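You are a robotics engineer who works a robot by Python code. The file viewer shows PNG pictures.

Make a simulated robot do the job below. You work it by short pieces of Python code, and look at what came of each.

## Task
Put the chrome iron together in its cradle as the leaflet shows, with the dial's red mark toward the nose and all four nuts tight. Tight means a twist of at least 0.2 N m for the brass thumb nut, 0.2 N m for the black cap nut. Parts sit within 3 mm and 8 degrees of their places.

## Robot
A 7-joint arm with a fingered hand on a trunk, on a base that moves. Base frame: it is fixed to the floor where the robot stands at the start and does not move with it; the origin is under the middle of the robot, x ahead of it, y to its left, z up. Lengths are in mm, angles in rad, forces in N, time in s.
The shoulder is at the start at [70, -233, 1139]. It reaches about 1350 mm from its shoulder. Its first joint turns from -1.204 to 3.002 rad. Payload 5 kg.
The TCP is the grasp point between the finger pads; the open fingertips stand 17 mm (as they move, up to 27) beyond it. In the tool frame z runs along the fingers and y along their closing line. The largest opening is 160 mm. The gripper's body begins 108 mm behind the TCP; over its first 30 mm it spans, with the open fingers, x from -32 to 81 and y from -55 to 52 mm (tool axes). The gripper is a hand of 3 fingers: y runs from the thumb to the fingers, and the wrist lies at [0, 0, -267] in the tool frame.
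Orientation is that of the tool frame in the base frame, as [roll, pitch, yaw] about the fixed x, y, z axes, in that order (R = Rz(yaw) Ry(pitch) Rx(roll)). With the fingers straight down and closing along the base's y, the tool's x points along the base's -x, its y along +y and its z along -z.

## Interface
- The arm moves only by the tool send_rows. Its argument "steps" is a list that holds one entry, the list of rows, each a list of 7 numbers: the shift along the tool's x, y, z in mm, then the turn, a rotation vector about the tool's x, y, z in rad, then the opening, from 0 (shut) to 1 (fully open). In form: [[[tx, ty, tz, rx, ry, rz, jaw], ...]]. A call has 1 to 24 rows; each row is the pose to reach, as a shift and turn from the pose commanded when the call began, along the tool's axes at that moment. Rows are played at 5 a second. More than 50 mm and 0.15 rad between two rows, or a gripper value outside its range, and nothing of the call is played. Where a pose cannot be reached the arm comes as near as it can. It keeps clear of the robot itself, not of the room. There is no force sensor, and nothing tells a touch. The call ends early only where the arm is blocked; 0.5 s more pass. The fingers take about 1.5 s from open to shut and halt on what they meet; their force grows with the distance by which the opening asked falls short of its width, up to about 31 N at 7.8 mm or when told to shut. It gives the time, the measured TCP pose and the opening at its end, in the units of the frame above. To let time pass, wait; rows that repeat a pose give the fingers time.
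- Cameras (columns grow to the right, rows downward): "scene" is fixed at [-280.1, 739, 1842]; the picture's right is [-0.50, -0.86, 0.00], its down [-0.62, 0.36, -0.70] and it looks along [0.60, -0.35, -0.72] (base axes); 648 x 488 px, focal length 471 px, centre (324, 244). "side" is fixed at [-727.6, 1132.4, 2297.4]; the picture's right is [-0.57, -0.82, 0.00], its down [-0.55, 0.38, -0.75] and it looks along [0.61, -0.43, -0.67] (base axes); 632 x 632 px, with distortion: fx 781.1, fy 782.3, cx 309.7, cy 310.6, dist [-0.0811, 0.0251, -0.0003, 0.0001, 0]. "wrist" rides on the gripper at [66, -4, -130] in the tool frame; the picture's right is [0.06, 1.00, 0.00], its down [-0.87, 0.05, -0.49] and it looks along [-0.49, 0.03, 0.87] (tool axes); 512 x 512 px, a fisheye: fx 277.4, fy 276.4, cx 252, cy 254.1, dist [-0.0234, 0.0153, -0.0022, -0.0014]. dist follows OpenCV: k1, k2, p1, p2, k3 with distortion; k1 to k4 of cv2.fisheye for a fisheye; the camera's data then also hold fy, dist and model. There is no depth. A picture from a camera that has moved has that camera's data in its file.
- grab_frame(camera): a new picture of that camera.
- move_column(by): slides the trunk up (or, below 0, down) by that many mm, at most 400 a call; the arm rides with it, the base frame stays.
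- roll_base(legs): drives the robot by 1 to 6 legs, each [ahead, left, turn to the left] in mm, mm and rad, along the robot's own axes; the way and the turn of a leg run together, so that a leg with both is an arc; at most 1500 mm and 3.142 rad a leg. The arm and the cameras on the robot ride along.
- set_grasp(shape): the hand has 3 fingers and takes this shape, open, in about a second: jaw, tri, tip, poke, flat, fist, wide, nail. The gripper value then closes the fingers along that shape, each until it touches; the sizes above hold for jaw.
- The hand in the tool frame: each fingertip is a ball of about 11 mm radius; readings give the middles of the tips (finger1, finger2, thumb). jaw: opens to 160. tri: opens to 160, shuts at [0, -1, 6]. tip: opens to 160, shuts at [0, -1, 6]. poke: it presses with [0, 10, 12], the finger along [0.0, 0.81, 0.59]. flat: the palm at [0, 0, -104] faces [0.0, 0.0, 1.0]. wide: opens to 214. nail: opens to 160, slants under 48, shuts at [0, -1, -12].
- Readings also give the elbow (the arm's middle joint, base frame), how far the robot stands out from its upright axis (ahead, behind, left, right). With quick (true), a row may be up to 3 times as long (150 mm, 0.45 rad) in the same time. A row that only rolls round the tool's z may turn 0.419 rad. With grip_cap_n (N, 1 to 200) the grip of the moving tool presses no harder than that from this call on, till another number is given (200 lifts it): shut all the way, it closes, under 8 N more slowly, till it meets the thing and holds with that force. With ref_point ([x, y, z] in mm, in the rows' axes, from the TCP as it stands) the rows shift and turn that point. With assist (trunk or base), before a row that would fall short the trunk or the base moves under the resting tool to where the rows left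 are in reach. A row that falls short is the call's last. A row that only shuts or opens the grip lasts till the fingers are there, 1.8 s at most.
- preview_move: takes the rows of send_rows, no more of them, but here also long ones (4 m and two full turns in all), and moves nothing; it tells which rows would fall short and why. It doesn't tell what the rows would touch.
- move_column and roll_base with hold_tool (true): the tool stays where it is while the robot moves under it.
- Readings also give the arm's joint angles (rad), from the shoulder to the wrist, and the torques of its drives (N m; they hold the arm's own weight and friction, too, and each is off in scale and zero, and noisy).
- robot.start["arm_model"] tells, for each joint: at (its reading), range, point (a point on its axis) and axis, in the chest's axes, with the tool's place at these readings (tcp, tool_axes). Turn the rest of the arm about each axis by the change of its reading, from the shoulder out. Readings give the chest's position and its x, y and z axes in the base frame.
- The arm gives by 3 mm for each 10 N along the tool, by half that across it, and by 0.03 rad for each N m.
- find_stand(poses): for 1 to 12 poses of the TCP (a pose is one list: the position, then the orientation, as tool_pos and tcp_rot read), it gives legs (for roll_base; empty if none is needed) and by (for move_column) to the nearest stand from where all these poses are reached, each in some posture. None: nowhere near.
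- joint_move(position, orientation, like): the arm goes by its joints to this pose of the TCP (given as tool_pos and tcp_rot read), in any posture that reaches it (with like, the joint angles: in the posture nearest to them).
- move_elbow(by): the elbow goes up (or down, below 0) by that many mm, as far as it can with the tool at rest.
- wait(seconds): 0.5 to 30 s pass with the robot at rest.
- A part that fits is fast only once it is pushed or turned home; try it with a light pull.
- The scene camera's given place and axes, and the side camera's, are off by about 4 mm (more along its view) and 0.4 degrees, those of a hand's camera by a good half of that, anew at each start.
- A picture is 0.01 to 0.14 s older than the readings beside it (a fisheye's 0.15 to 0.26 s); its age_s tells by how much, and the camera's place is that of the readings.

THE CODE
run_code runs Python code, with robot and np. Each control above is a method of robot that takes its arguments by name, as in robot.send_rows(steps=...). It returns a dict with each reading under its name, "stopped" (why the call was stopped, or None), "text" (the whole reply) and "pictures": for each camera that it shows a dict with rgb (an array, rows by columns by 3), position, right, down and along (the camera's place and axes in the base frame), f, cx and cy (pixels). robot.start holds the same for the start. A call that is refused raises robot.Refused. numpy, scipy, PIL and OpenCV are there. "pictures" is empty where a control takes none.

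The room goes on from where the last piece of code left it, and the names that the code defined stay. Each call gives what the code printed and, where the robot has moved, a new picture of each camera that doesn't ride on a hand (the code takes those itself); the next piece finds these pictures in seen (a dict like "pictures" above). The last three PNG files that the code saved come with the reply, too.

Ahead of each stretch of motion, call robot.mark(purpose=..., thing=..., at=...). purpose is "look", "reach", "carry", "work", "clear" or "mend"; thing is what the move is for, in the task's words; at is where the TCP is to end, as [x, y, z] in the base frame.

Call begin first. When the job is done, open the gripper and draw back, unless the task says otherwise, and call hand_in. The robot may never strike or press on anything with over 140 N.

Request:
begin()

```text
The code runs in /workdir/runs/start0.
clock: 0.0
tool_pos: [723.1, -571.0, 1173.7]
tcp_rot: [3.141, -0.001, 3.14]
opening: 159.9
shape: jaw
fingertips: [[15.3, 89.3, 7.2], [-14.7, 90.4, 6.9], [-1.0, -91.8, 4.8]]
joint angles: [-0.349, 2.562, 0.18, 1.552, -1.187, 0.908, 0.452]
joint torques: [36.75, 25.84, 10.64, -13.88, 0.0, 0.01, 0.09]
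elbow: [263.9, -534.3, 1569.0]
trunk travel left (down, up): [-529.0, 411.0]
robot x, y, heading: [-0.5, 1.3, -0.0]
stands out: [780.0, 280.0, 280.0, 677.0]
chest position: [3.8, -5.7, 1138.6]
chest axes: [[1.0, 0.0, -0.0035], [0.0, 1.0, 0.0048], [0.0035, -0.0048, 1.0]]
at 0 s; pictures: scene, side
```

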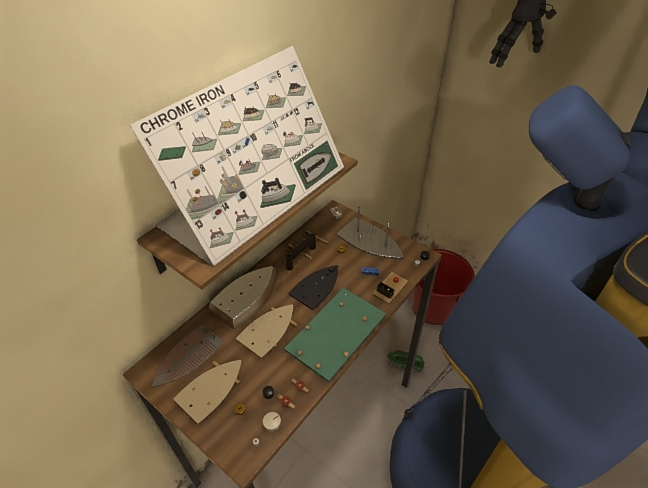

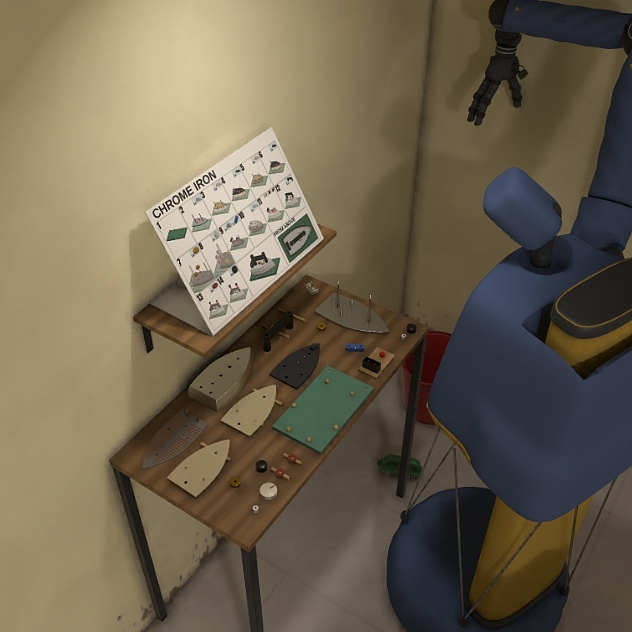

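```python
import os, cv2, pickle
from PIL import Image
print(os.getcwd(), os.listdir('.'))
s=robot.start
for k,v in s.items():
    if k=='pictures':
        for c,p in v.items():
            print(c,{a:(b if a!='rgb' else b.shape) for a,b in p.items()})
    else: print(k,v)
def save(img,name,box=None,scale=1):
    im=Image.fromarray(img)
    if box: im=im.crop(box)
    if scale!=1: im=im.resize((int(im.width*scale),int(im.height*scale)),Image.LANCZOS)
    im.save(name)
P=s['pictures']
save(P['scene']['rgb'],'a.png',(120,30,370,280),5)
save(P['side']['rgb'],'b.png',(135,115,345,345),5)
save(P['scene']['rgb'],'c.png',(110,190,450,488),4)
```

```text
/workdir/runs/start0 ['now.json', '.link', '.new', '.mark', '.shown', 'printed.txt', 'pics']
stopped None
text clock: 0.0
tool_pos: [723.1, -571.0, 1173.7]
tcp_rot: [3.141, -0.001, 3.14]
opening: 159.9
shape: jaw
fingertips: [[15.3, 89.3, 7.2], [-14.7, 90.4, 6.9], [-1.0, -91.8, 4.8]]
joint angles: [-0.349, 2.562, 0.18, 1.552, -1.187, 0.908, 0.452]
joint torques: [36.75, 25.84, 10.64, -13.88, 0.0, 0.01, 0.09]
elbow: [263.9, -534.3, 1569.0]
trunk travel left (down, up): [-529.0, 411.0]
robot x, y, heading: [-0.5, 1.3, -0.0]
stands out: [780.0, 280.0, 280.0, 677.0]
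chest position: [3.8, -5.7, 1138.6]
chest axes: [[1.0, 0.0, -0.0035], [0.0, 1.0, 0.0048], [0.0035, -0.0048, 1.0]]
clock 0.0
tool_pos [723.1, -571.0, 1173.7]
tcp_rot [3.141, -0.001, 3.14]
opening 159.9
shape jaw
fingertips [[15.3, 89.3, 7.2], [-14.7, 90.4, 6.9], [-1.0, -91.8, 4.8]]
joint angles [-0.349, 2.562, 0.18, 1.552, -1.187, 0.908, 0.452]
joint torques [36.75, 25.84, 10.64, -13.88, 0.0, 0.01, 0.09]
elbow [263.9, -534.3, 1569.0]
trunk travel left (down, up) [-529.0, 411.0]
robot x, y, heading [-0.5, 1.3, -0.0]
stands out [780.0, 280.0, 280.0, 677.0]
chest position [3.8, -5.7, 1138.6]
chest axes [[1.0, 0.0, -0.0035], [0.0, 1.0, 0.0048], [0.0035, -0.0048, 1.0]]
scene {'position': array([-280.1,  739. , 1842. ]), 'right': array([-0.5017, -0.865 ,  0.    ]), 'down': array([-0.6195,  0.3593, -0.698 ]), 'along': array([ 0.6038, -0.3502, -0.7161]), 'f': 470.6, 'cx': 324.0, 'cy': 244.0, 'age_s': 0.042, 'rgb': (488, 648, 3)}
wrist {'position': array([ 656.4, -575.6, 1302.8]), 'right': array([-6.26e-02,  9.98e-01,  3.00e-04]), 'down': array([0.8696, 0.0544, 0.4908]), 'along': array([ 0.4897,  0.031 , -0.8713]), 'f': 277.4, 'cx': 252.0, 'cy': 254.1, 'fy': 276.4, 'dist': array([-0.0234,  0.0153, -0.0022, -0.0014]), 'model': 'fisheye', 'age_s': 0.231, 'rgb': (512, 512, 3)}
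side {'position': array([-727.6, 1132.4, 2297.4]), 'right': array([-0.5732, -0.8194,  0.    ]), 'down': array([-0.5457,  0.3817, -0.746 ]), 'along': array([ 0.6113, -0.4276, -0.6659]), 'f': 781.1, 'cx': 309.7, 'cy': 310.6, 'fy': 782.3, 'dist': array([-0.0811,  0.0251, -0.0003,  0.0001,  0.    ]), 'model': 'radial', 'age_s': 0.039, 'rgb': (632, 632, 3)}
arm_model {'at': [-0.34854, 2.56197, 0.17994, 1.5516, -1.18682, 0.9074, 0.45221], 'range': [[-1.15192, 2.96706], [-0.40143, 2.56563], [-2.56563, 2.56563], [0.03491, 2.51327], [-1.46608, 1.46608], [-2.00713, 2.00713], [-3.00197, 3.00197]], 'point': [[66.0, -139.8, 1.4], [66.0, -227.8, 1.9], [113.7, -319.4, 135.0], [261.1, -527.7, 436.4], [680.1, -489.7, 370.5], [712.9, -556.9, 313.3], [713.3, -557.4, 258.3]], 'axis': [[0.0, -1.0, 0.0048], [-0.9411, 0.0016, 0.3382], [0.283, -0.544, 0.7899], [0.0138, 0.8258, 0.5637], [0.2645, -0.5467, 0.7944], [0.8993, 0.4374, 0.0017], [0.0062, -0.0089, -0.9999]], 'slides': [False, False, False, False, False, False, False], 'tcp': [714.6, -559.3, 46.6], 'tool_axes': [[-1.0, -0.0005, -0.0062], [-0.0005, 1.0, -0.0089], [0.0062, -0.0089, -0.9999]]}
at 0 s; pictures: a.png, b.png, c.png
```

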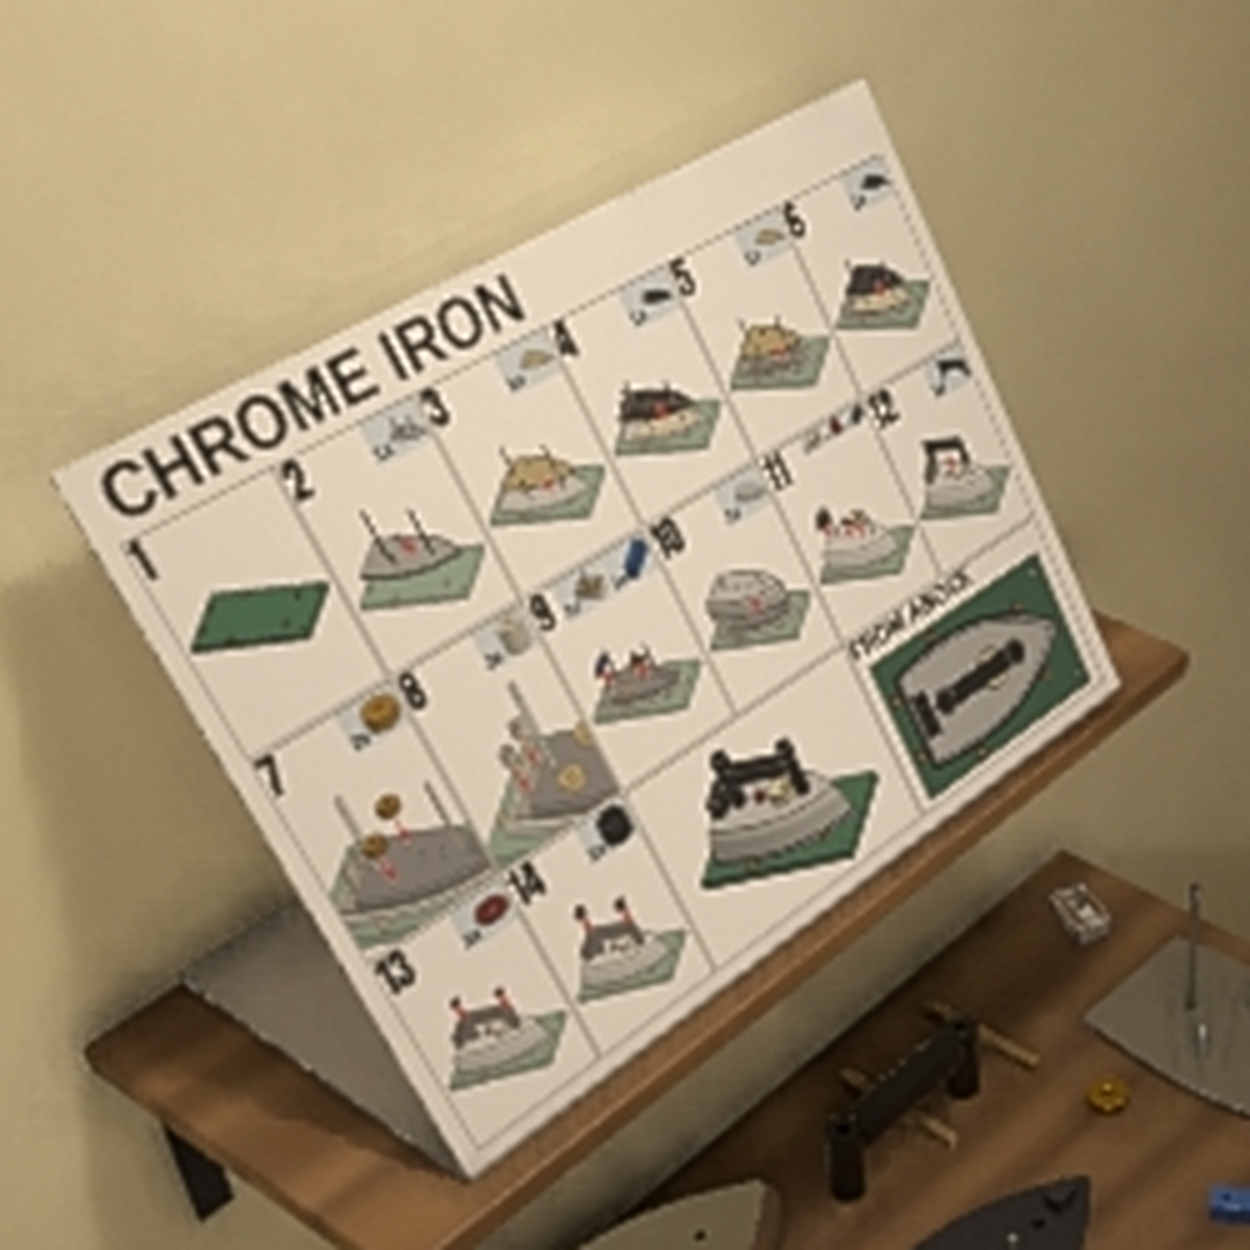

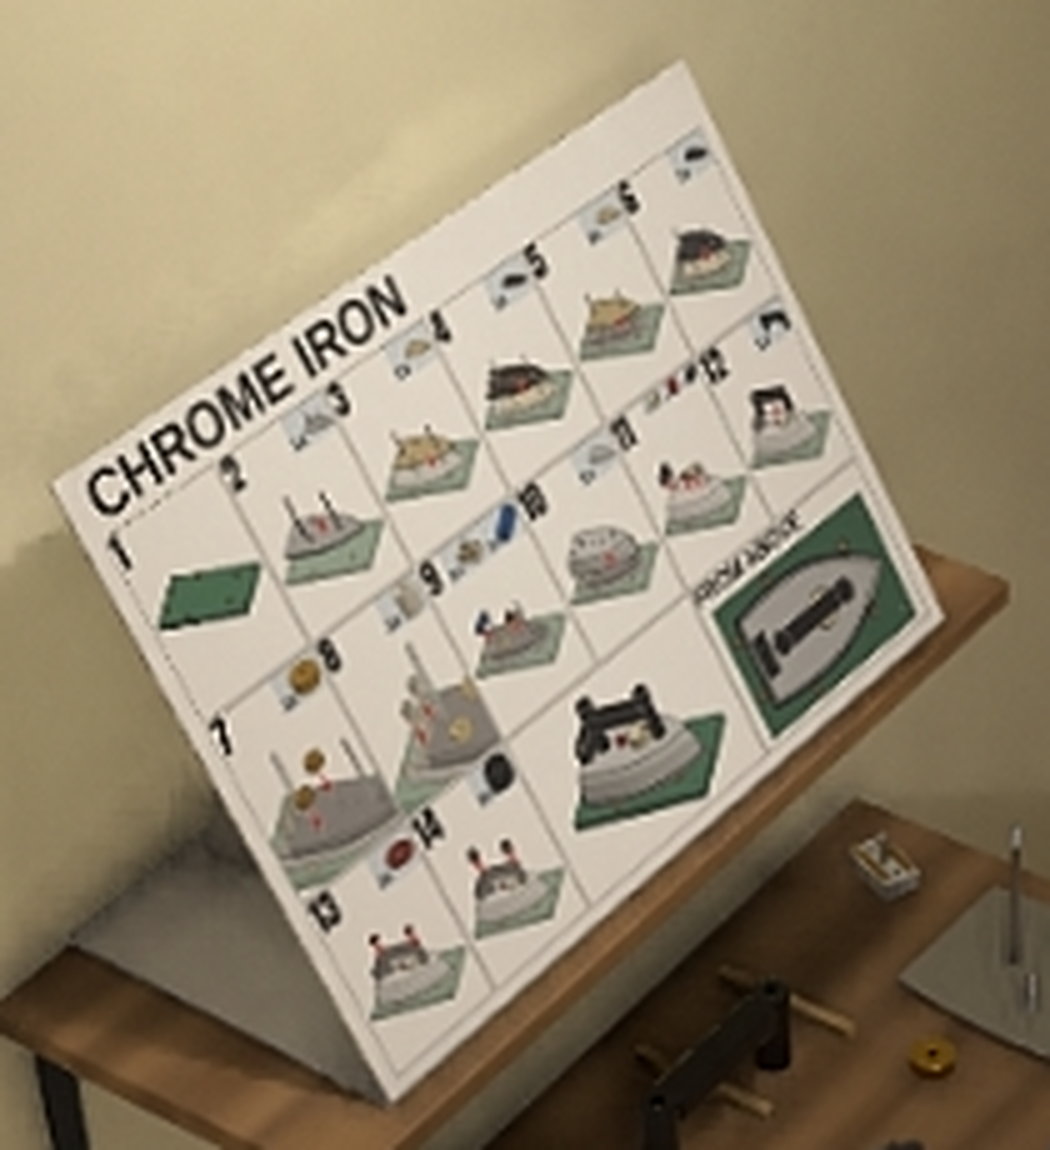

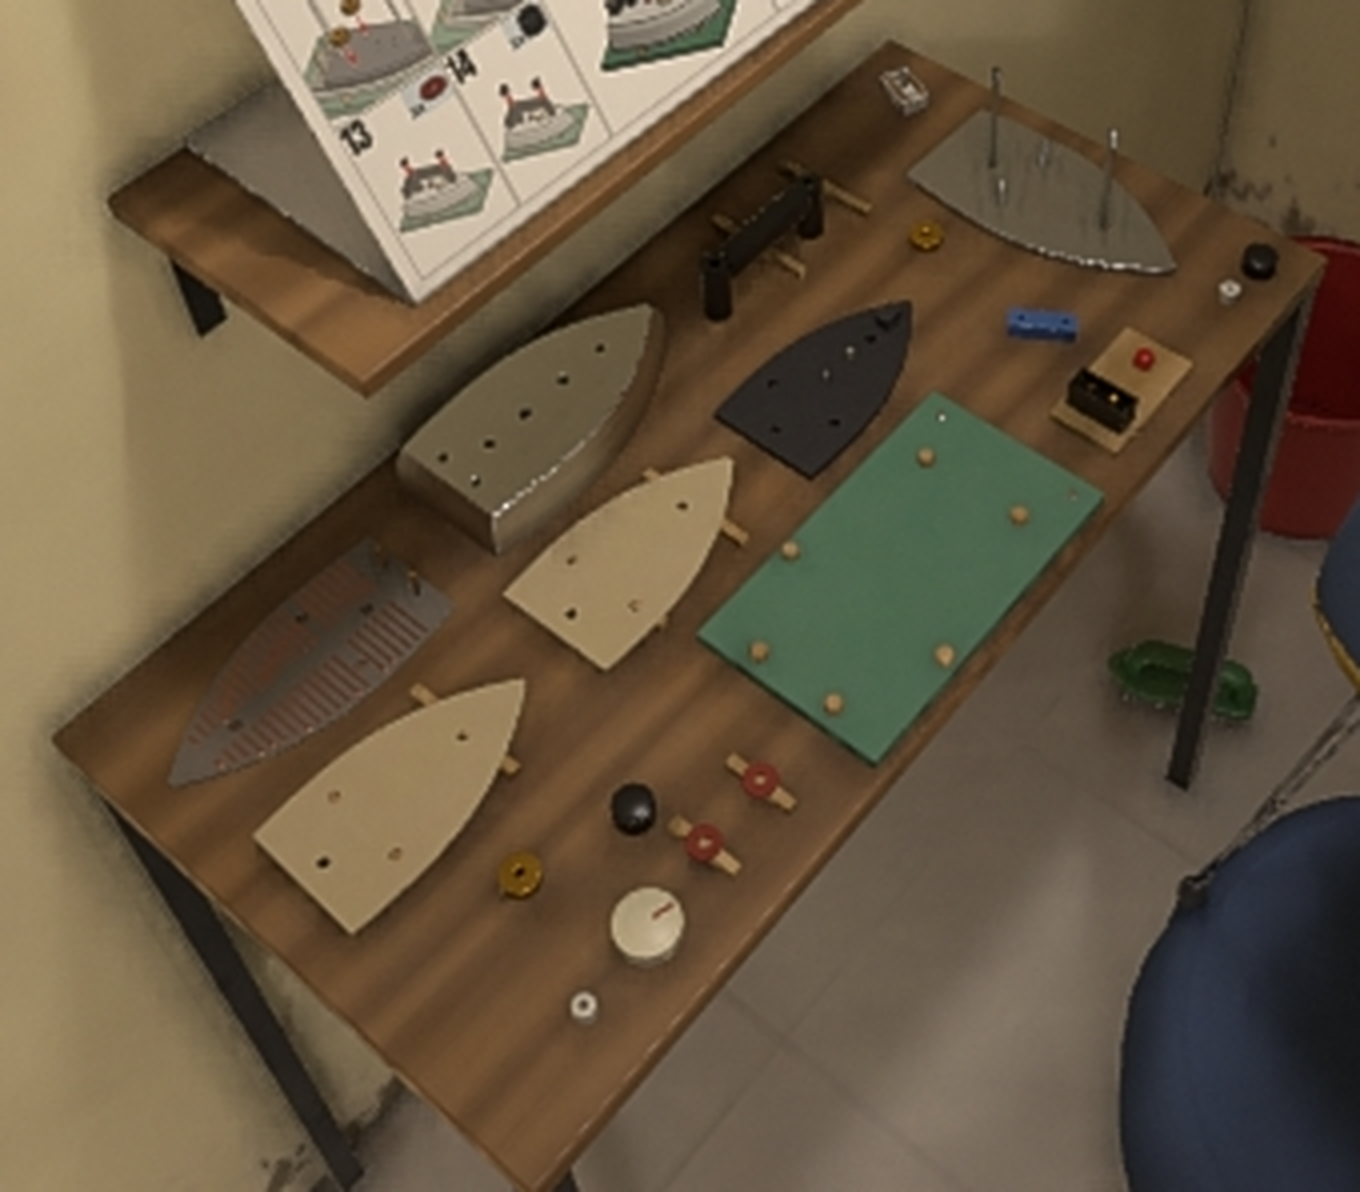

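```python
lib = r'''
import numpy as np, cv2, pickle, time
from PIL import Image, ImageDraw
from scipy.spatial.transform import Rotation as Rot
from scipy.optimize import least_squares
def save(img,name,box=None,scale=1,gamma=None):
    if gamma: img=(255*(img/255.)**gamma).astype(np.uint8)
    im=Image.fromarray(img)
    if box: im=im.crop(box)
    if scale!=1: im=im.resize((int(im.width*scale),int(im.height*scale)),Image.BICUBIC)
    im.save(name)
def camR(p):
    R=np.array([p['right'],p['down'],p['along']],float).T
    u,s,vt=np.linalg.svd(R); return u@vt
def KK(p): return np.array([[p['f'],0,p['cx']],[0,p.get('fy',p['f']),p['cy']],[0,0,1.]])
def proj(p,X):
    X=np.atleast_2d(np.array(X,float)); c=(X-np.array(p['position']))@camR(p)
    fx,fy=p['f'],p.get('fy',p['f'])
    m=p.get('model')
    if m=='fisheye':
        r=np.hypot(c[:,0],c[:,1]); th=np.arctan2(r,c[:,2]); k=p['dist']
        td=th*(1+k[0]*th**2+k[1]*th**4+k[2]*th**6+k[3]*th**8)
        s=td/np.maximum(r,1e-9); x=c[:,0]*s; y=c[:,1]*s
    else:
        x=c[:,0]/c[:,2]; y=c[:,1]/c[:,2]
        if m=='radial':
            k1,k2,p1,p2,k3=p['dist']; r2=x*x+y*y; g=1+k1*r2+k2*r2**2+k3*r2**3
            x,y=x*g+2*p1*x*y+p2*(r2+2*x*x), y*g+p1*(r2+2*y*y)+2*p2*x*y
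    return np.stack([fx*x+p['cx'],fy*y+p['cy']],1)
def ray(p,uv):
    uv=np.atleast_2d(np.array(uv,float)); m=p.get('model')
    x=(uv[:,0]-p['cx'])/p['f']; y=(uv[:,1]-p['cy'])/p.get('fy',p['f'])
    if m=='fisheye':
        td=np.hypot(x,y); th=td.copy(); k=p['dist']
        for i in range(20): th=td/(1+k[0]*th**2+k[1]*th**4+k[2]*th**6+k[3]*th**8)
        s=np.sin(th)/np.maximum(td,1e-9); d=np.stack([x*s,y*s,np.cos(th)],1)
    else:
        if m=='radial':
            n=cv2.undistortPoints(uv.reshape(-1,1,2),KK(p),np.array(p['dist'],float)).reshape(-1,2); x,y=n[:,0],n[:,1]
        d=np.stack([x,y,np.ones_like(x)],1); d/=np.linalg.norm(d,axis=1)[:,None]
    return d@camR(p).T
def onz(p,uv,z):
    d=ray(p,uv); o=np.array(p['position'],float); t=(z-o[2])/d[:,2]
    return o+d*t[:,None]
def tri(obs):
    A=np.zeros((3,3)); b=np.zeros(3)
    for p,uv in obs:
        d=ray(p,uv)[0]; M=np.eye(3)-np.outer(d,d); A+=M; b+=M@np.array(p['position'],float)
    X=np.linalg.solve(A,b)
    return X,[np.round(proj(p,X)[0]-np.array(uv),2).tolist() for p,uv in obs]
def ortho(p,x0,x1,y0,y1,z,s=2.0):
    # picture up = +x, left = +y ; s px per mm
    H=int((x1-x0)*s); W=int((y1-y0)*s)
    xs=x1-(np.arange(H)+.5)/s; ys=y1-(np.arange(W)+.5)/s
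    G=np.stack(np.broadcast_arrays(xs[:,None],ys[None,:],np.full((1,1),float(z))),-1).reshape(-1,3)
    uv=proj(p,G).reshape(H,W,2).astype(np.float32)
    return cv2.remap(p['rgb'],uv[...,0],uv[...,1],cv2.INTER_CUBIC)
def grid(img,x0,x1,y0,y1,s,step=50,gamma=None,full=False):
    if gamma: img=(255*(img/255.)**gamma).astype(np.uint8)
    img=np.ascontiguousarray(img.copy())
    xs=np.arange(np.ceil(x0/step)*step,x1+1e-6,step); ys=np.arange(np.ceil(y0/step)*step,y1+1e-6,step)
    for x in xs:
        r=int(round((x1-x)*s-.5)); cv2.putText(img,'%g'%x,(2,r+4),0,0.45,(0,255,255),1)
        for y in ys:
            c=int(round((y1-y)*s-.5)); cv2.drawMarker(img,(c,r),(0,255,255),cv2.MARKER_CROSS,5,1)
    for y in ys:
        c=int(round((y1-y)*s-.5)); cv2.putText(img,'%g'%y,(c-12,12),0,0.45,(0,255,255),1)
    return img
def osave(p,name,x0,x1,y0,y1,z,s=2.0,step=50,gamma=None):
    save(grid(ortho(p,x0,x1,y0,y1,z,s),x0,x1,y0,y1,s,step,gamma),name)
def zoom(p,name,box,scale=4,gamma=None,step=20,pts=None):
    img=p['rgb'] if isinstance(p,dict) else p
    x0,y0,x1,y1=box
    W=int((x1-x0)*scale); H=int((y1-y0)*scale)
    M=np.array([[1/scale,0,x0],[0,1/scale,y0]],float)
    o=cv2.warpAffine(img,M,(W,H),flags=cv2.INTER_CUBIC|cv2.WARP_INVERSE_MAP)
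    if gamma: o=(255*(o/255.)**gamma).astype(np.uint8)
    o=np.ascontiguousarray(o)
    for u in range(int(np.ceil(x0/step)*step),int(x1),step):
        c=int((u-x0)*scale); cv2.line(o,(c,0),(c,6),(0,255,255),1); cv2.putText(o,str(u),(c-12,18),0,0.4,(0,255,255),1)
    for v in range(int(np.ceil(y0/step)*step),int(y1),step):
        r=int((v-y0)*scale); cv2.line(o,(0,r),(6,r),(0,255,255),1); cv2.putText(o,str(v),(8,r+4),0,0.4,(0,255,255),1)
    if pts is not None:
        for q in np.atleast_2d(pts):
            cv2.circle(o,(int(round((q[0]-x0)*scale)),int(round((q[1]-y0)*scale))),2,(255,0,255),-1)
    if name: save(o,name)
    return o
np.set_printoptions(precision=2,suppress=True,linewidth=160)
'''
open('lib.py','w').write(lib); exec(lib)
S0,D0=P['scene'],P['side']
zoom(D0,'a.png',(100,265,440,565),4,0.8)
zoom(S0,'b.png',(110,190,450,488),4,0.8)
save(P['wrist']['rgb'],'c.png',scale=2)
```

```text
at 0 s; pictures: a.png, b.png, c.png
```

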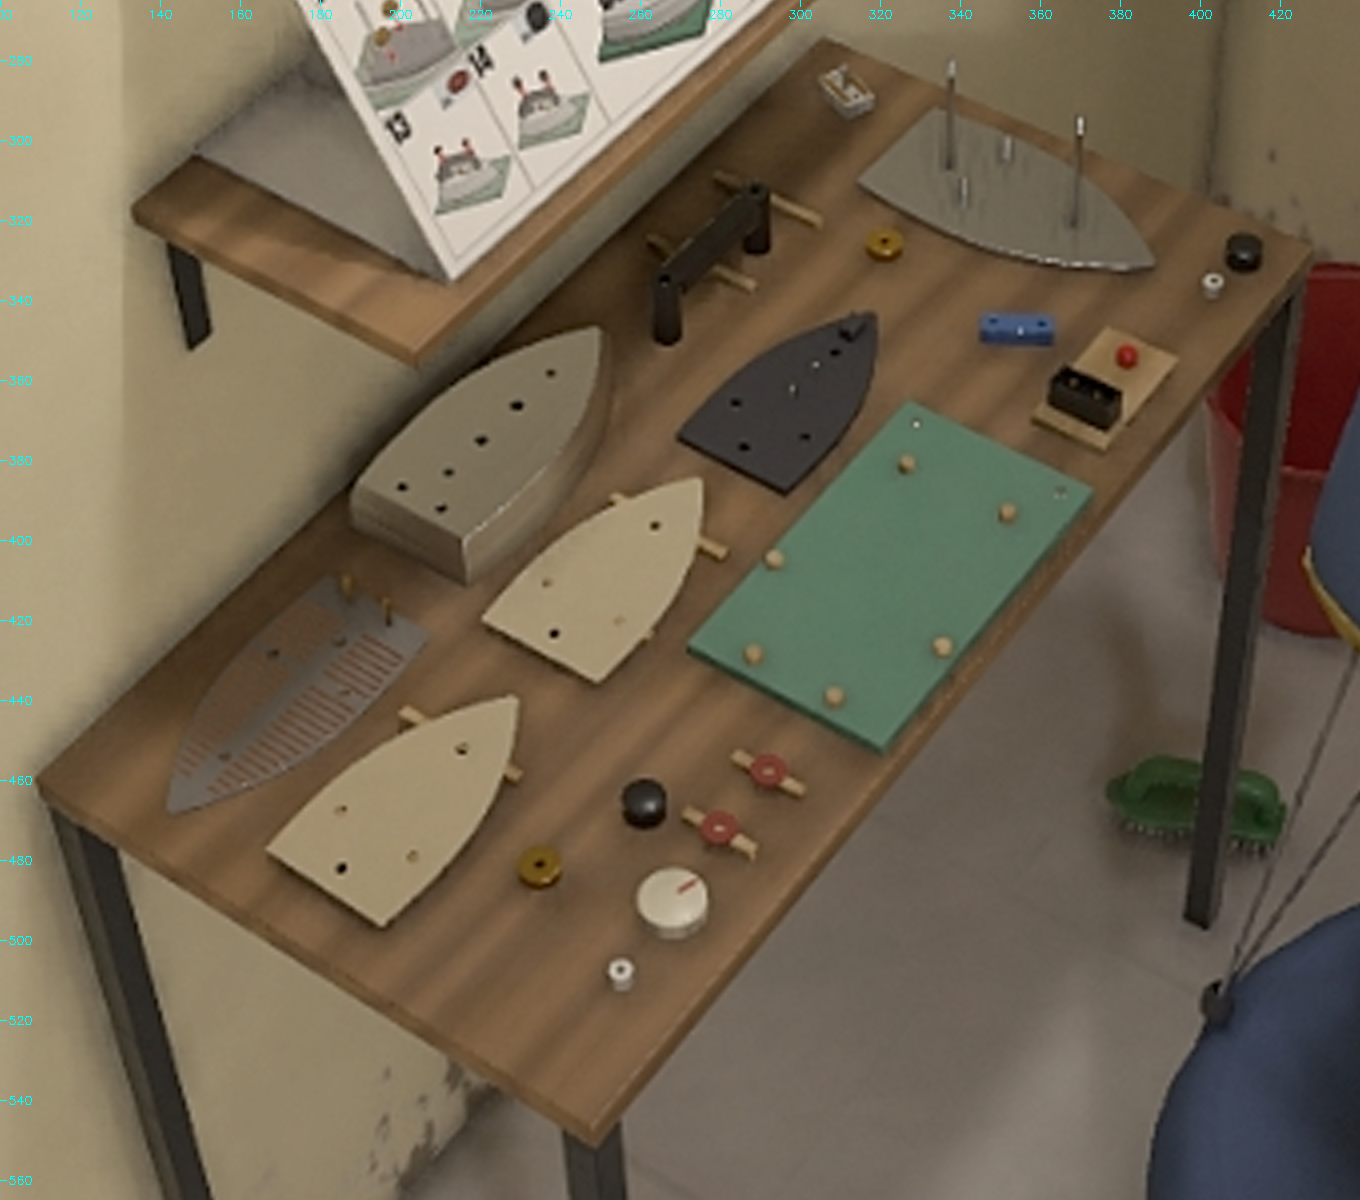

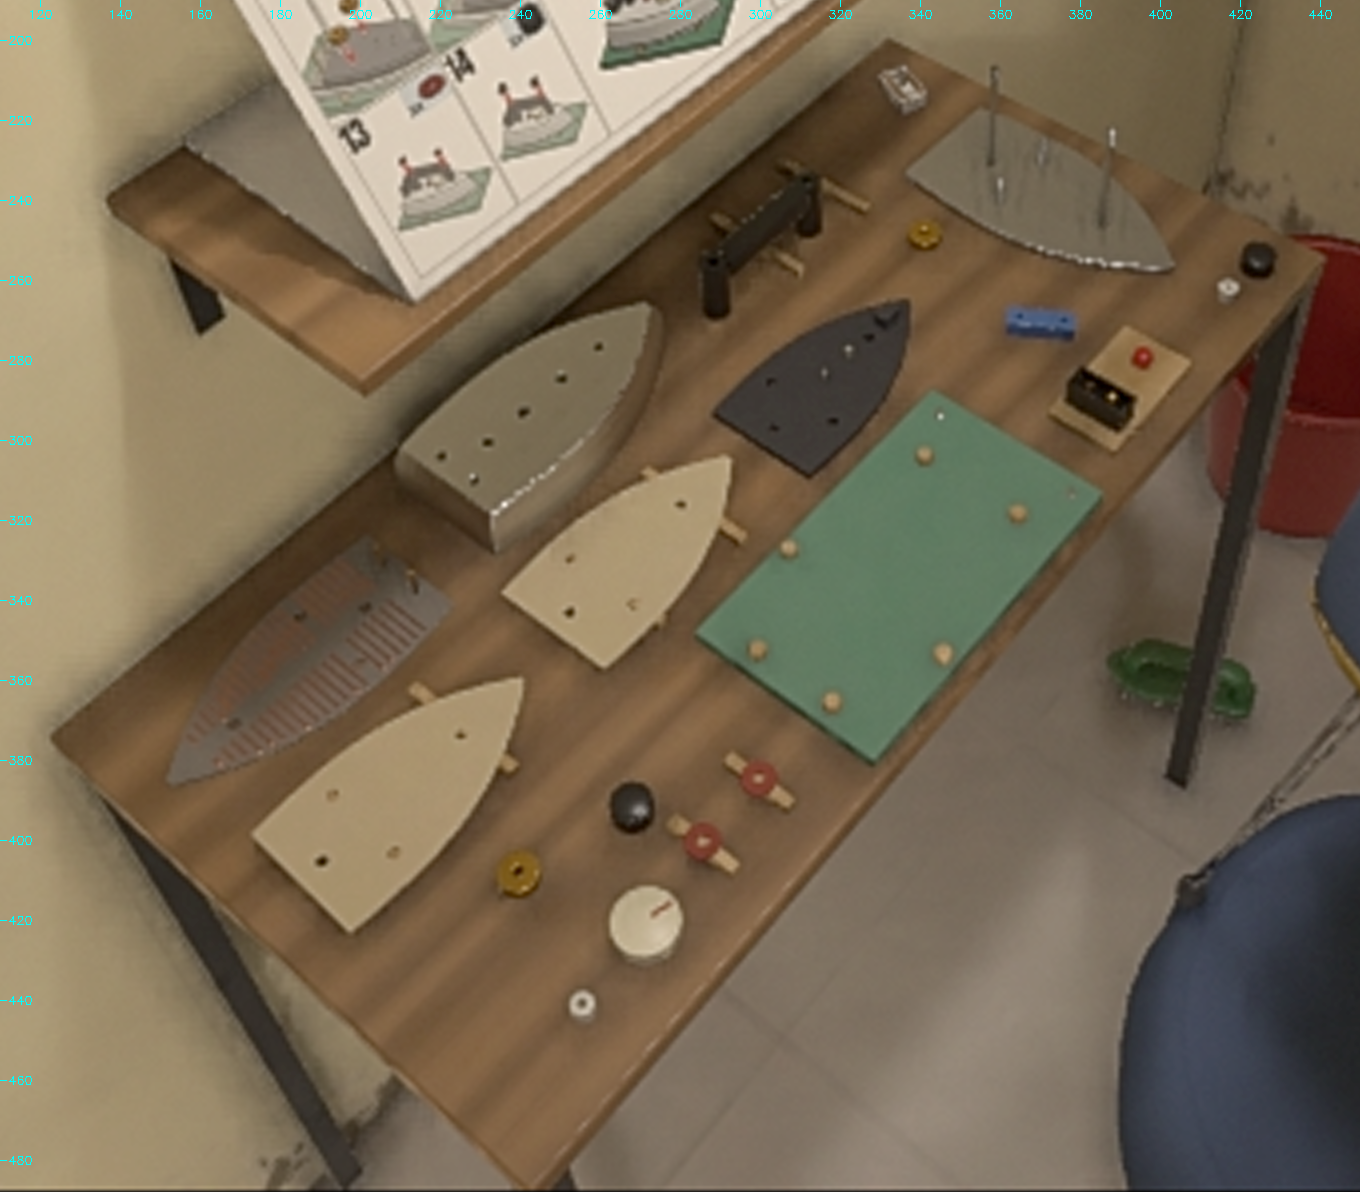

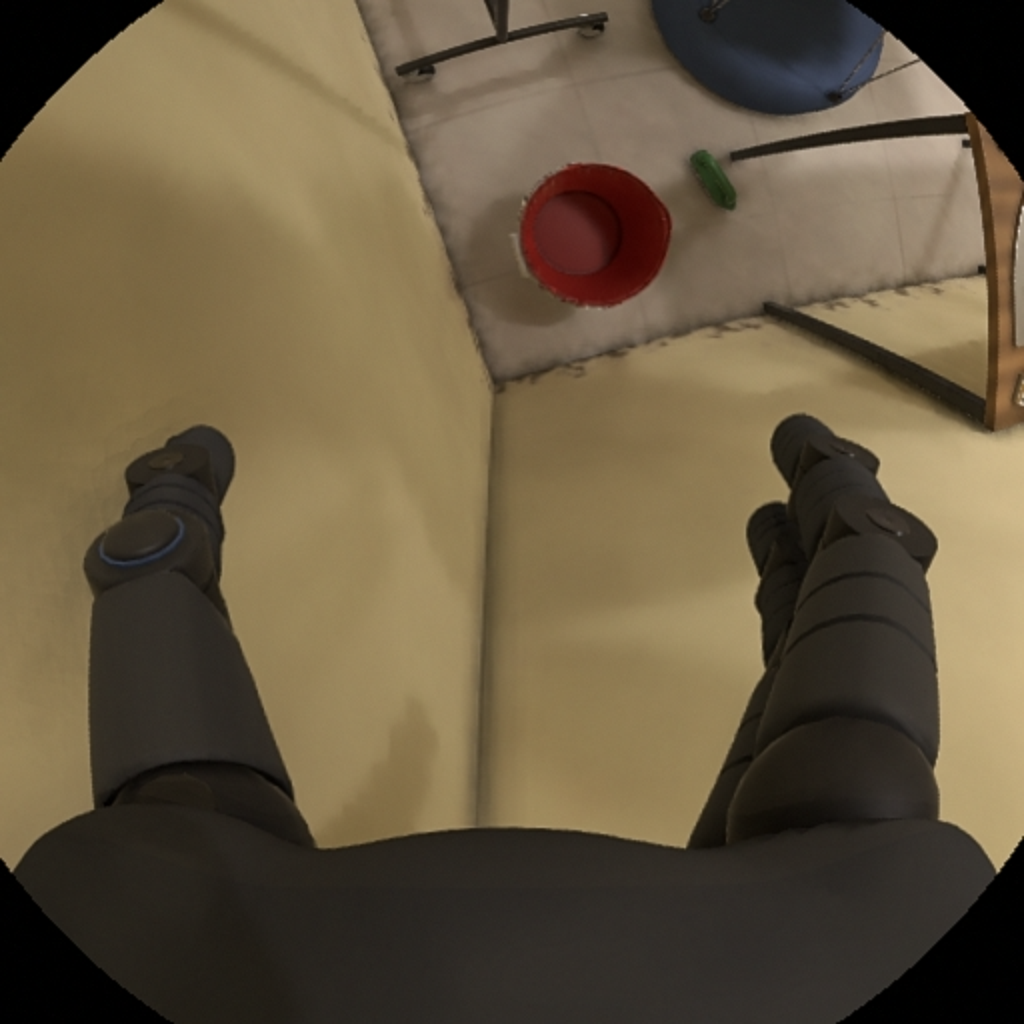

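```python
def sd(x,y): return (100+x/4,265+y/4)
def sc(x,y): return (110+x/4,190+y/4)
pts={'tabFL':(sd(37,780),sc(50,737)),'tabFR':(sd(826,37),sc(888,38)),'tabNR':(sd(1312,247),sc(1325,257)),
'shelfNL':(sd(417,350),sc(365,380)),'shelfFL':(sd(133,203),sc(107,200)),'leafBL':(sd(453,279),sc(415,301)),
'cr1':(sd(688,647),sc(696,631)),'cr2':(sd(908,402),sc(935,390)),'cr3':(sd(1093,490),sc(1102,494)),'cr4':(sd(883,746),sc(874,759)),
'stud1':(sd(952,63),sc(995,68)),'stud2':(sd(1080,118),sc(1112,130)),'nut1':(sd(539,864),sc(518,871)),'nut2':(sd(884,241),sc(925,234)),
'sp':(sd(620,970),sc(582,1003)),'hole':(sd(342,868),sc(321,861)),
'leafTL':((135+50/5,115+485/5),(120+52/5,30+470/5)),'leafTR':((135+682/5,115+60/5),(120+863/5,30+79/5)),'leafBR':((135+944/5,115+619/5),(120+1121/5,30+686/5))}
for k,(a,b) in pts.items():
    X,e=tri([(D0,a),(S0,b)]); print(k,X,e)
W0=P['wrist']
for nm,a,b,c in [('tabFR',sd(826,37),sc(888,38),(997/2,430/2)),('tabNR',sd(1312,247),sc(1325,257),(973/2,113/2))]:
    print(nm,tri([(D0,a),(S0,b),(W0,c)]))
```

```text
tabFL [447.59 874.28 832.13] [[2.1, 2.47], [-1.95, -2.51]]
tabFR [658.96 169.53 917.98] [[1.13, 2.2], [-0.92, -2.08]]
tabNR [290.91  53.31 944.58] [[-0.3, 0.19], [0.31, -0.16]]
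shelfNL [ 320.72  658.29 1165.93] [[1.75, 2.63], [-1.8, -2.98]]
shelfFL [ 511.05  729.55 1159.  ] [[1.34, 3.88], [-1.34, -4.13]]
leafBL [ 346.11  621.95 1176.21] [[1.58, 2.68], [-1.6, -3.0]]
cr1 [299.54 518.19 860.43] [[1.65, 0.92], [-1.56, -1.02]]
cr2 [358.58 314.76 899.38] [[1.73, 0.64], [-1.63, -0.74]]
cr3 [227.58 275.62 913.28] [[0.85, 0.01], [-0.85, -0.08]]
cr4 [165.06 473.06 876.41] [[1.51, 0.4], [-1.51, -0.53]]
stud1 [ 467.3   205.88 1045.28] [[1.3, 1.29], [-1.19, -1.33]]
stud2 [ 300.37  243.12 1139.3 ] [[0.88, 0.09], [-0.91, -0.15]]
nut1 [215.96 670.15 858.51] [[2.23, 1.29], [-2.18, -1.48]]
nut2 [445.41 270.87 944.75] [[1.91, 1.16], [-1.77, -1.23]]
sp [132.51 669.57 857.69] [[2.19, 0.98], [-2.19, -1.21]]
hole [279.66 761.01 852.3 ] [[2.16, 1.68], [-2.08, -1.84]]
leafTL [ 512.83  666.33 1407.13] [[-0.31, 2.86], [0.33, -3.34]]
leafTR [ 697.84  251.35 1385.23] [[-1.55, 1.57], [1.64, -1.65]]
leafBR [ 532.74  208.2  1133.23] [[-0.07, 2.5], [0.2, -2.49]]
tabFR (array([778.03,  92.  , 799.88]), [[-0.27, 2.73], [0.41, -2.37], [0.08, 0.03]])
tabNR (array([396.35, -63.79, 793.86]), [[0.76, 2.22], [-1.23, -2.36], [-0.22, -0.89]])
at 0 s; pictures: none, as the robot has not moved
```

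```python
osave(D0,'a.png',100,850,-120,950,797,1.3,gamma=0.8)
for k,(a,b) in pts.items():
    if k[:3]=='tab' or k[:2]=='cr': print(k,onz(D0,a,797),onz(S0,b,797))
def rect(p,c,W=1500,H=1060):
    M=cv2.getPerspectiveTransform(np.float32([[0,0],[W,0],[W,H],[0,H]]),np.float32(c))
    return cv2.warpPerspective(p['rgb'],M,(W,H),flags=cv2.INTER_CUBIC|cv2.WARP_INVERSE_MAP)
save(rect(S0,[pts[k][1] for k in['leafTL','leafTR','leafBR','leafBL']]),'b.png')
```

```text
tabFL [[485.38 869.19 797.  ]] [[463.64 876.49 797.  ]]
tabFR [[791.2   81.86 797.  ]] [[770.88  97.85 797.  ]]
tabNR [[402.13 -65.62 797.  ]] [[384.77 -58.19 797.  ]]
cr1 [[349.68 492.82 797.  ]] [[332.32 501.82 797.  ]]
cr2 [[442.71 257.26 797.  ]] [[423.32 266.07 797.  ]]
cr3 [[309.14 205.43 797.  ]] [[289.77 215.76 797.  ]]
cr4 [[218.  438.5 797. ]] [[198.62 448.75 797.  ]]
at 0 s; pictures: a.png, b.png
```

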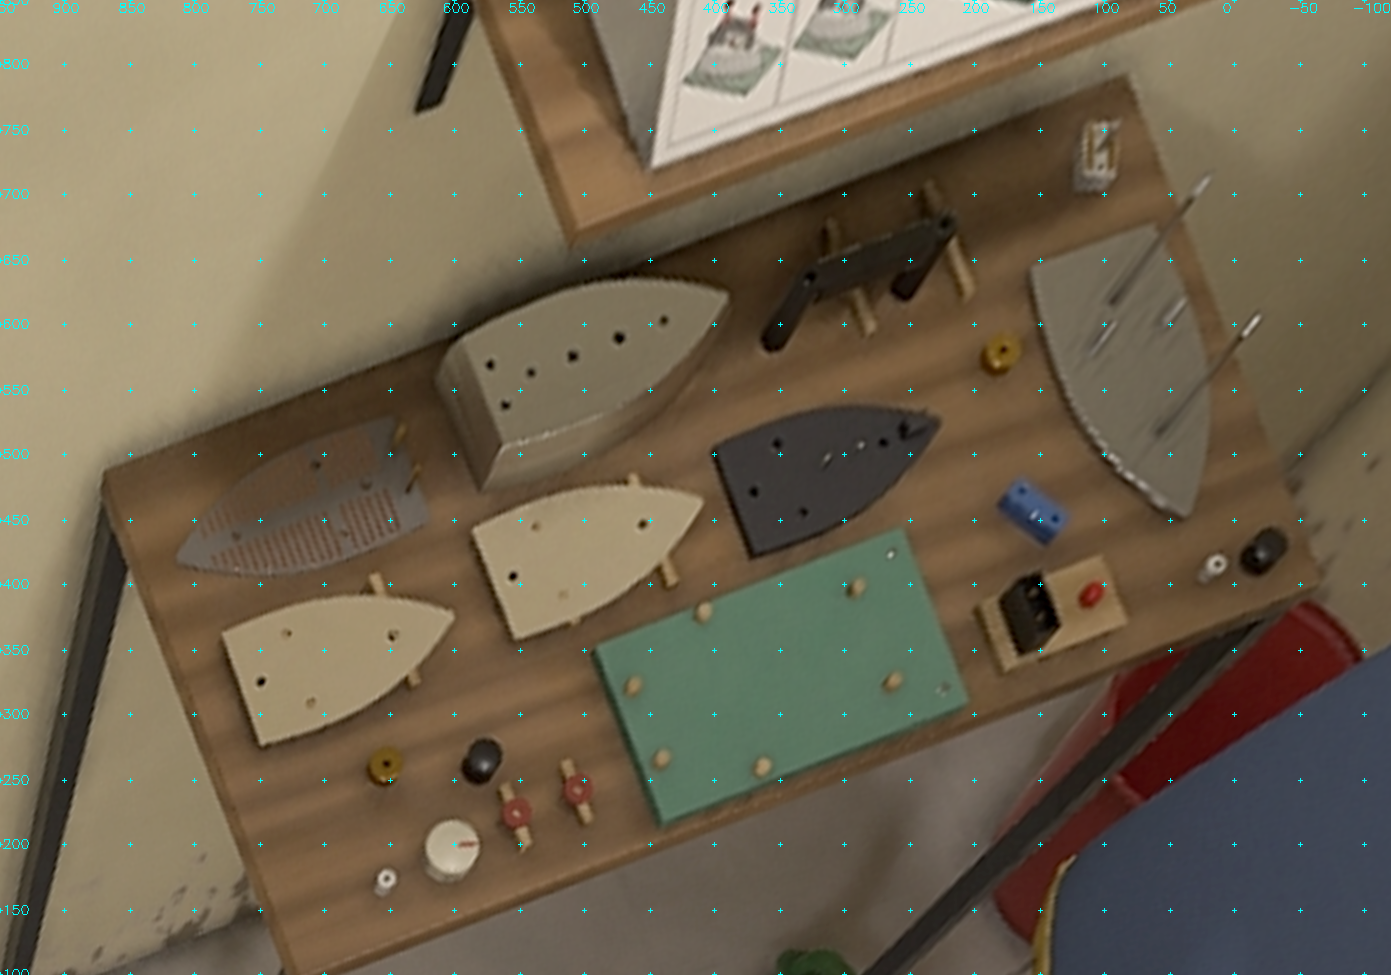

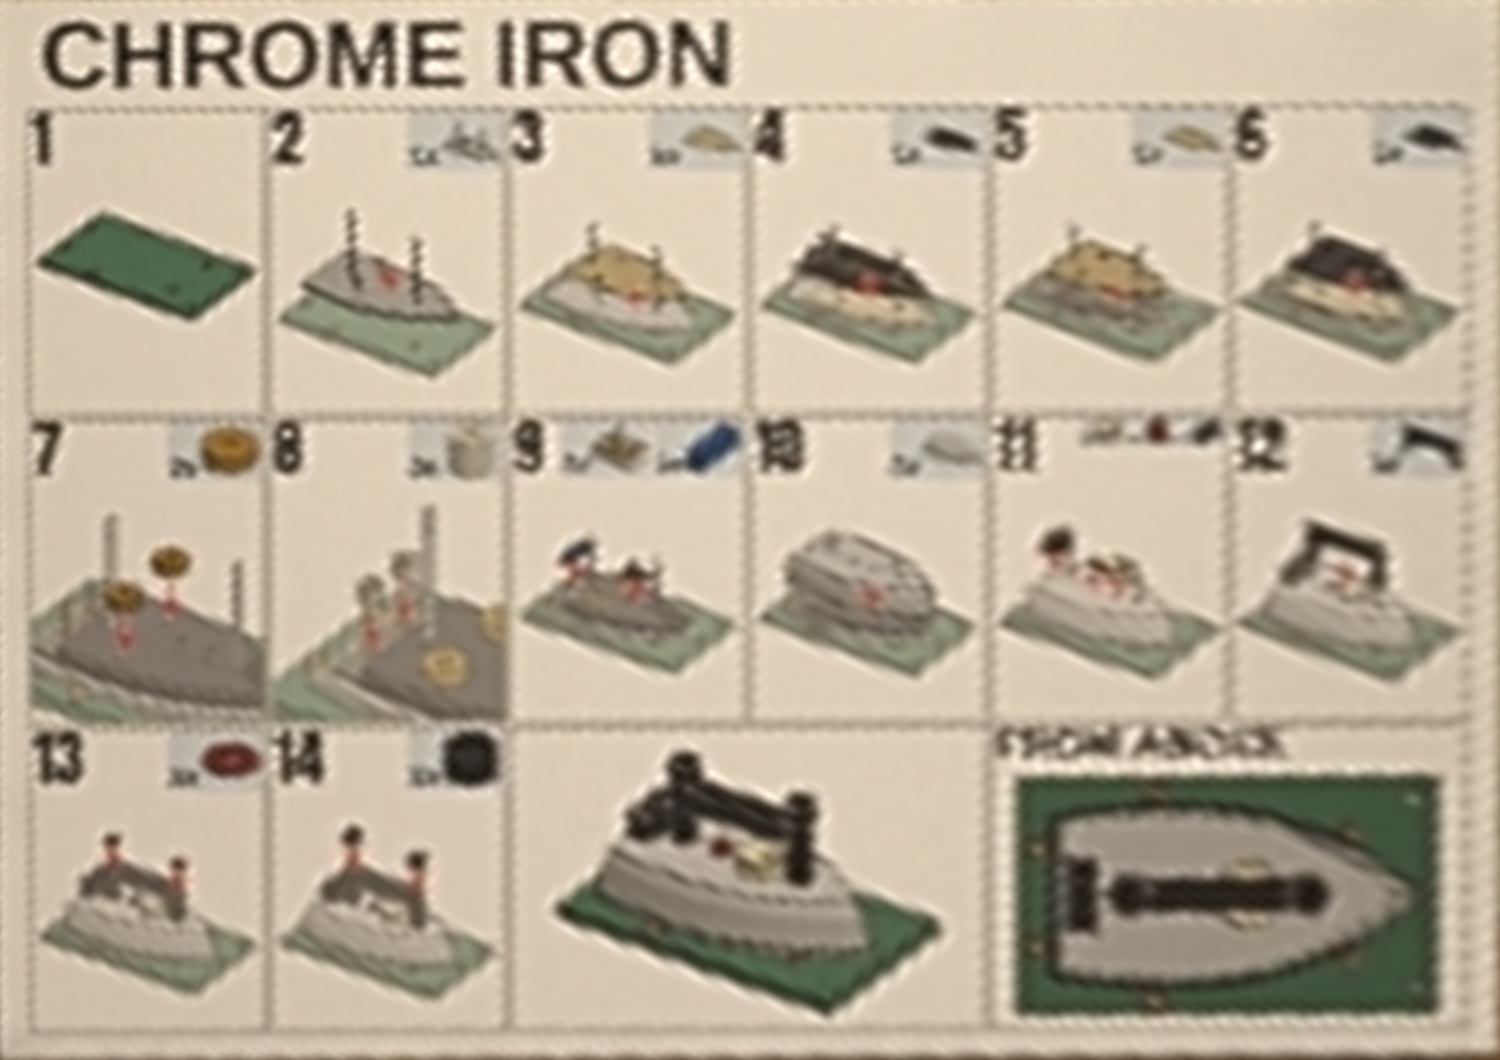

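```python
TH=np.radians(21.2); U=np.array([np.cos(TH),np.sin(TH),0]); V=np.array([-np.sin(TH),np.cos(TH),0])
def uv(X): X=np.array(X,float); return np.stack([X@U,X@V,X[...,2]],-1)
for z in (1040,1060,1080,1100,1120):
    print(z,[ (k,uv(onz(D0,pts[k][0],z))[0][:2].round(),uv(onz(S0,pts[k][1],z))[0][:2].round()) for k in('shelfFL','shelfNL')], uv(onz(D0,(335.5,231),z))[0][:2].round())
for k in('tabFL','tabFR','tabNR'): print(k,uv(onz(D0,pts[k][0],797)),uv(onz(S0,pts[k][1],797)))
# wall line from wrist picture
for q in [(500/2,390/2),(640/2,345/2),(760/2,312/2),(900/2,288/2),(400/2,120/2),(450/2,270/2)]: print(uv(onz(W0,q,0)))
am=s['arm_model']
AX=np.array(am['axis']); AX/=np.linalg.norm(AX,axis=1)[:,None]; PT=np.array(am['point']); Q0=np.array(am['at']); RG=np.array(am['range'])
T0=np.array(am['tcp']); R0=np.array(am['tool_axes']).T
def fk(q,full=False):
    R=np.eye(3); t=np.zeros(3); ps=[]; axs=[]
    for i in range(7):
        ps.append(R@PT[i]+t); axs.append(R@AX[i])
        Ri=Rot.from_rotvec(AX[i]*(q[i]-Q0[i])).as_matrix()
        t=R@(PT[i]-Ri@PT[i])+t; R=R@Ri
    if full: return R@T0+t,R@R0,np.array(ps),np.array(axs)
    return R@T0+t,R@R0
C=np.array(s['chest position']); CA=np.array(s['chest axes']).T
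p,R=fk(s['joint angles']); print(C+CA@p, C+CA.T@p, s['tool_pos'])
print(fk(np.zeros(7),True))
```

```text
1040 [('shelfFL', array([858., 401.]), array([854., 451.])), ('shelfNL', array([636., 402.]), array([626., 446.]))] [ 638. -161.]
1060 [('shelfFL', array([840., 415.]), array([833., 459.])), ('shelfNL', array([621., 417.]), array([611., 455.]))] [ 624. -138.]
1080 [('shelfFL', array([822., 430.]), array([812., 467.])), ('shelfNL', array([607., 431.]), array([595., 464.]))] [ 609. -114.]
1100 [('shelfFL', array([804., 445.]), array([790., 476.])), ('shelfNL', array([592., 446.]), array([580., 472.]))] [595. -91.]
1120 [('shelfFL', array([786., 459.]), array([769., 484.])), ('shelfNL', array([578., 460.]), array([565., 481.]))] [580. -67.]
tabFL [[766.85 634.84 797.  ]] [[749.22 649.51 797.  ]]
tabFR [[ 767.26 -209.8   797.  ]] [[ 754.09 -187.54  797.  ]]
tabNR [[ 351.18 -206.6   797.  ]] [[ 337.68 -193.39  797.  ]]
[[ 783.61 -904.39    0.  ]]
[[ 769.26 -544.18    0.  ]]
[[ 758.24 -214.      0.  ]]
[[767.61 255.38   0.  ]]
[[  77.69 -914.59    0.  ]]
[[ 464.66 -923.13    0.  ]]
[ 718.37 -564.96 1179.59] [ 718.04 -564.51 1189.96] [723.1, -571.0, 1173.7]
(array([   70.76,  -234.22, -1344.7 ]), array([[ 0.,  1.,  0.],
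       [ 1., -0., -0.],
       [-0.,  0., -1.]]), array([[   66.  ,  -139.8 ,     1.4 ],
       [   65.97,  -227.8 ,     1.9 ],
       [   66.59,  -228.65,  -166.57],
       [  105.7 ,  -230.44,  -559.54],
       [   69.51,  -232.47,  -983.84],
       [   69.87,  -232.92, -1077.99],
       [   70.03,  -233.23, -1132.99]]), array([[ 0., -1.,  0.],
       [-1., -0., -0.],
       [ 0., -0., -1.],
       [ 0., -1.,  0.],
       [-1., -0., -0.],
       [-0., -1.,  0.],
       [ 0., -0., -1.]]))
at 0 s; pictures: none, as the robot has not moved
```

```python
def pose(r): return np.array(r['tool_pos'],float), Rot.from_euler('xyz',r['tcp_rot']).as_matrix()
p0,Rt=pose(s)
pp=[p0+Rt@np.array([0,0,-z]) for z in (0,50,100,150,200,267)]+[p0+Rt@np.array(f) for f in s['fingertips']]+[p0+Rt@np.array([66,-4,-130])]+[s['elbow']]
_,_,ps,_=fk(s['joint angles'],True); pp+= [C+CA@x for x in ps[3:]]
zoom(D0,'a.png',(440,0,632,150),7,0.6,pts=proj(D0,pp))
zoom(S0,'b.png',(460,0,590,90),9,0.6,pts=proj(S0,pp))
print(np.linalg.norm(p0+[0,0,267]-D0['position'])/781)
```

```text
3.067653545914001
at 0 s; pictures: a.png, b.png
```

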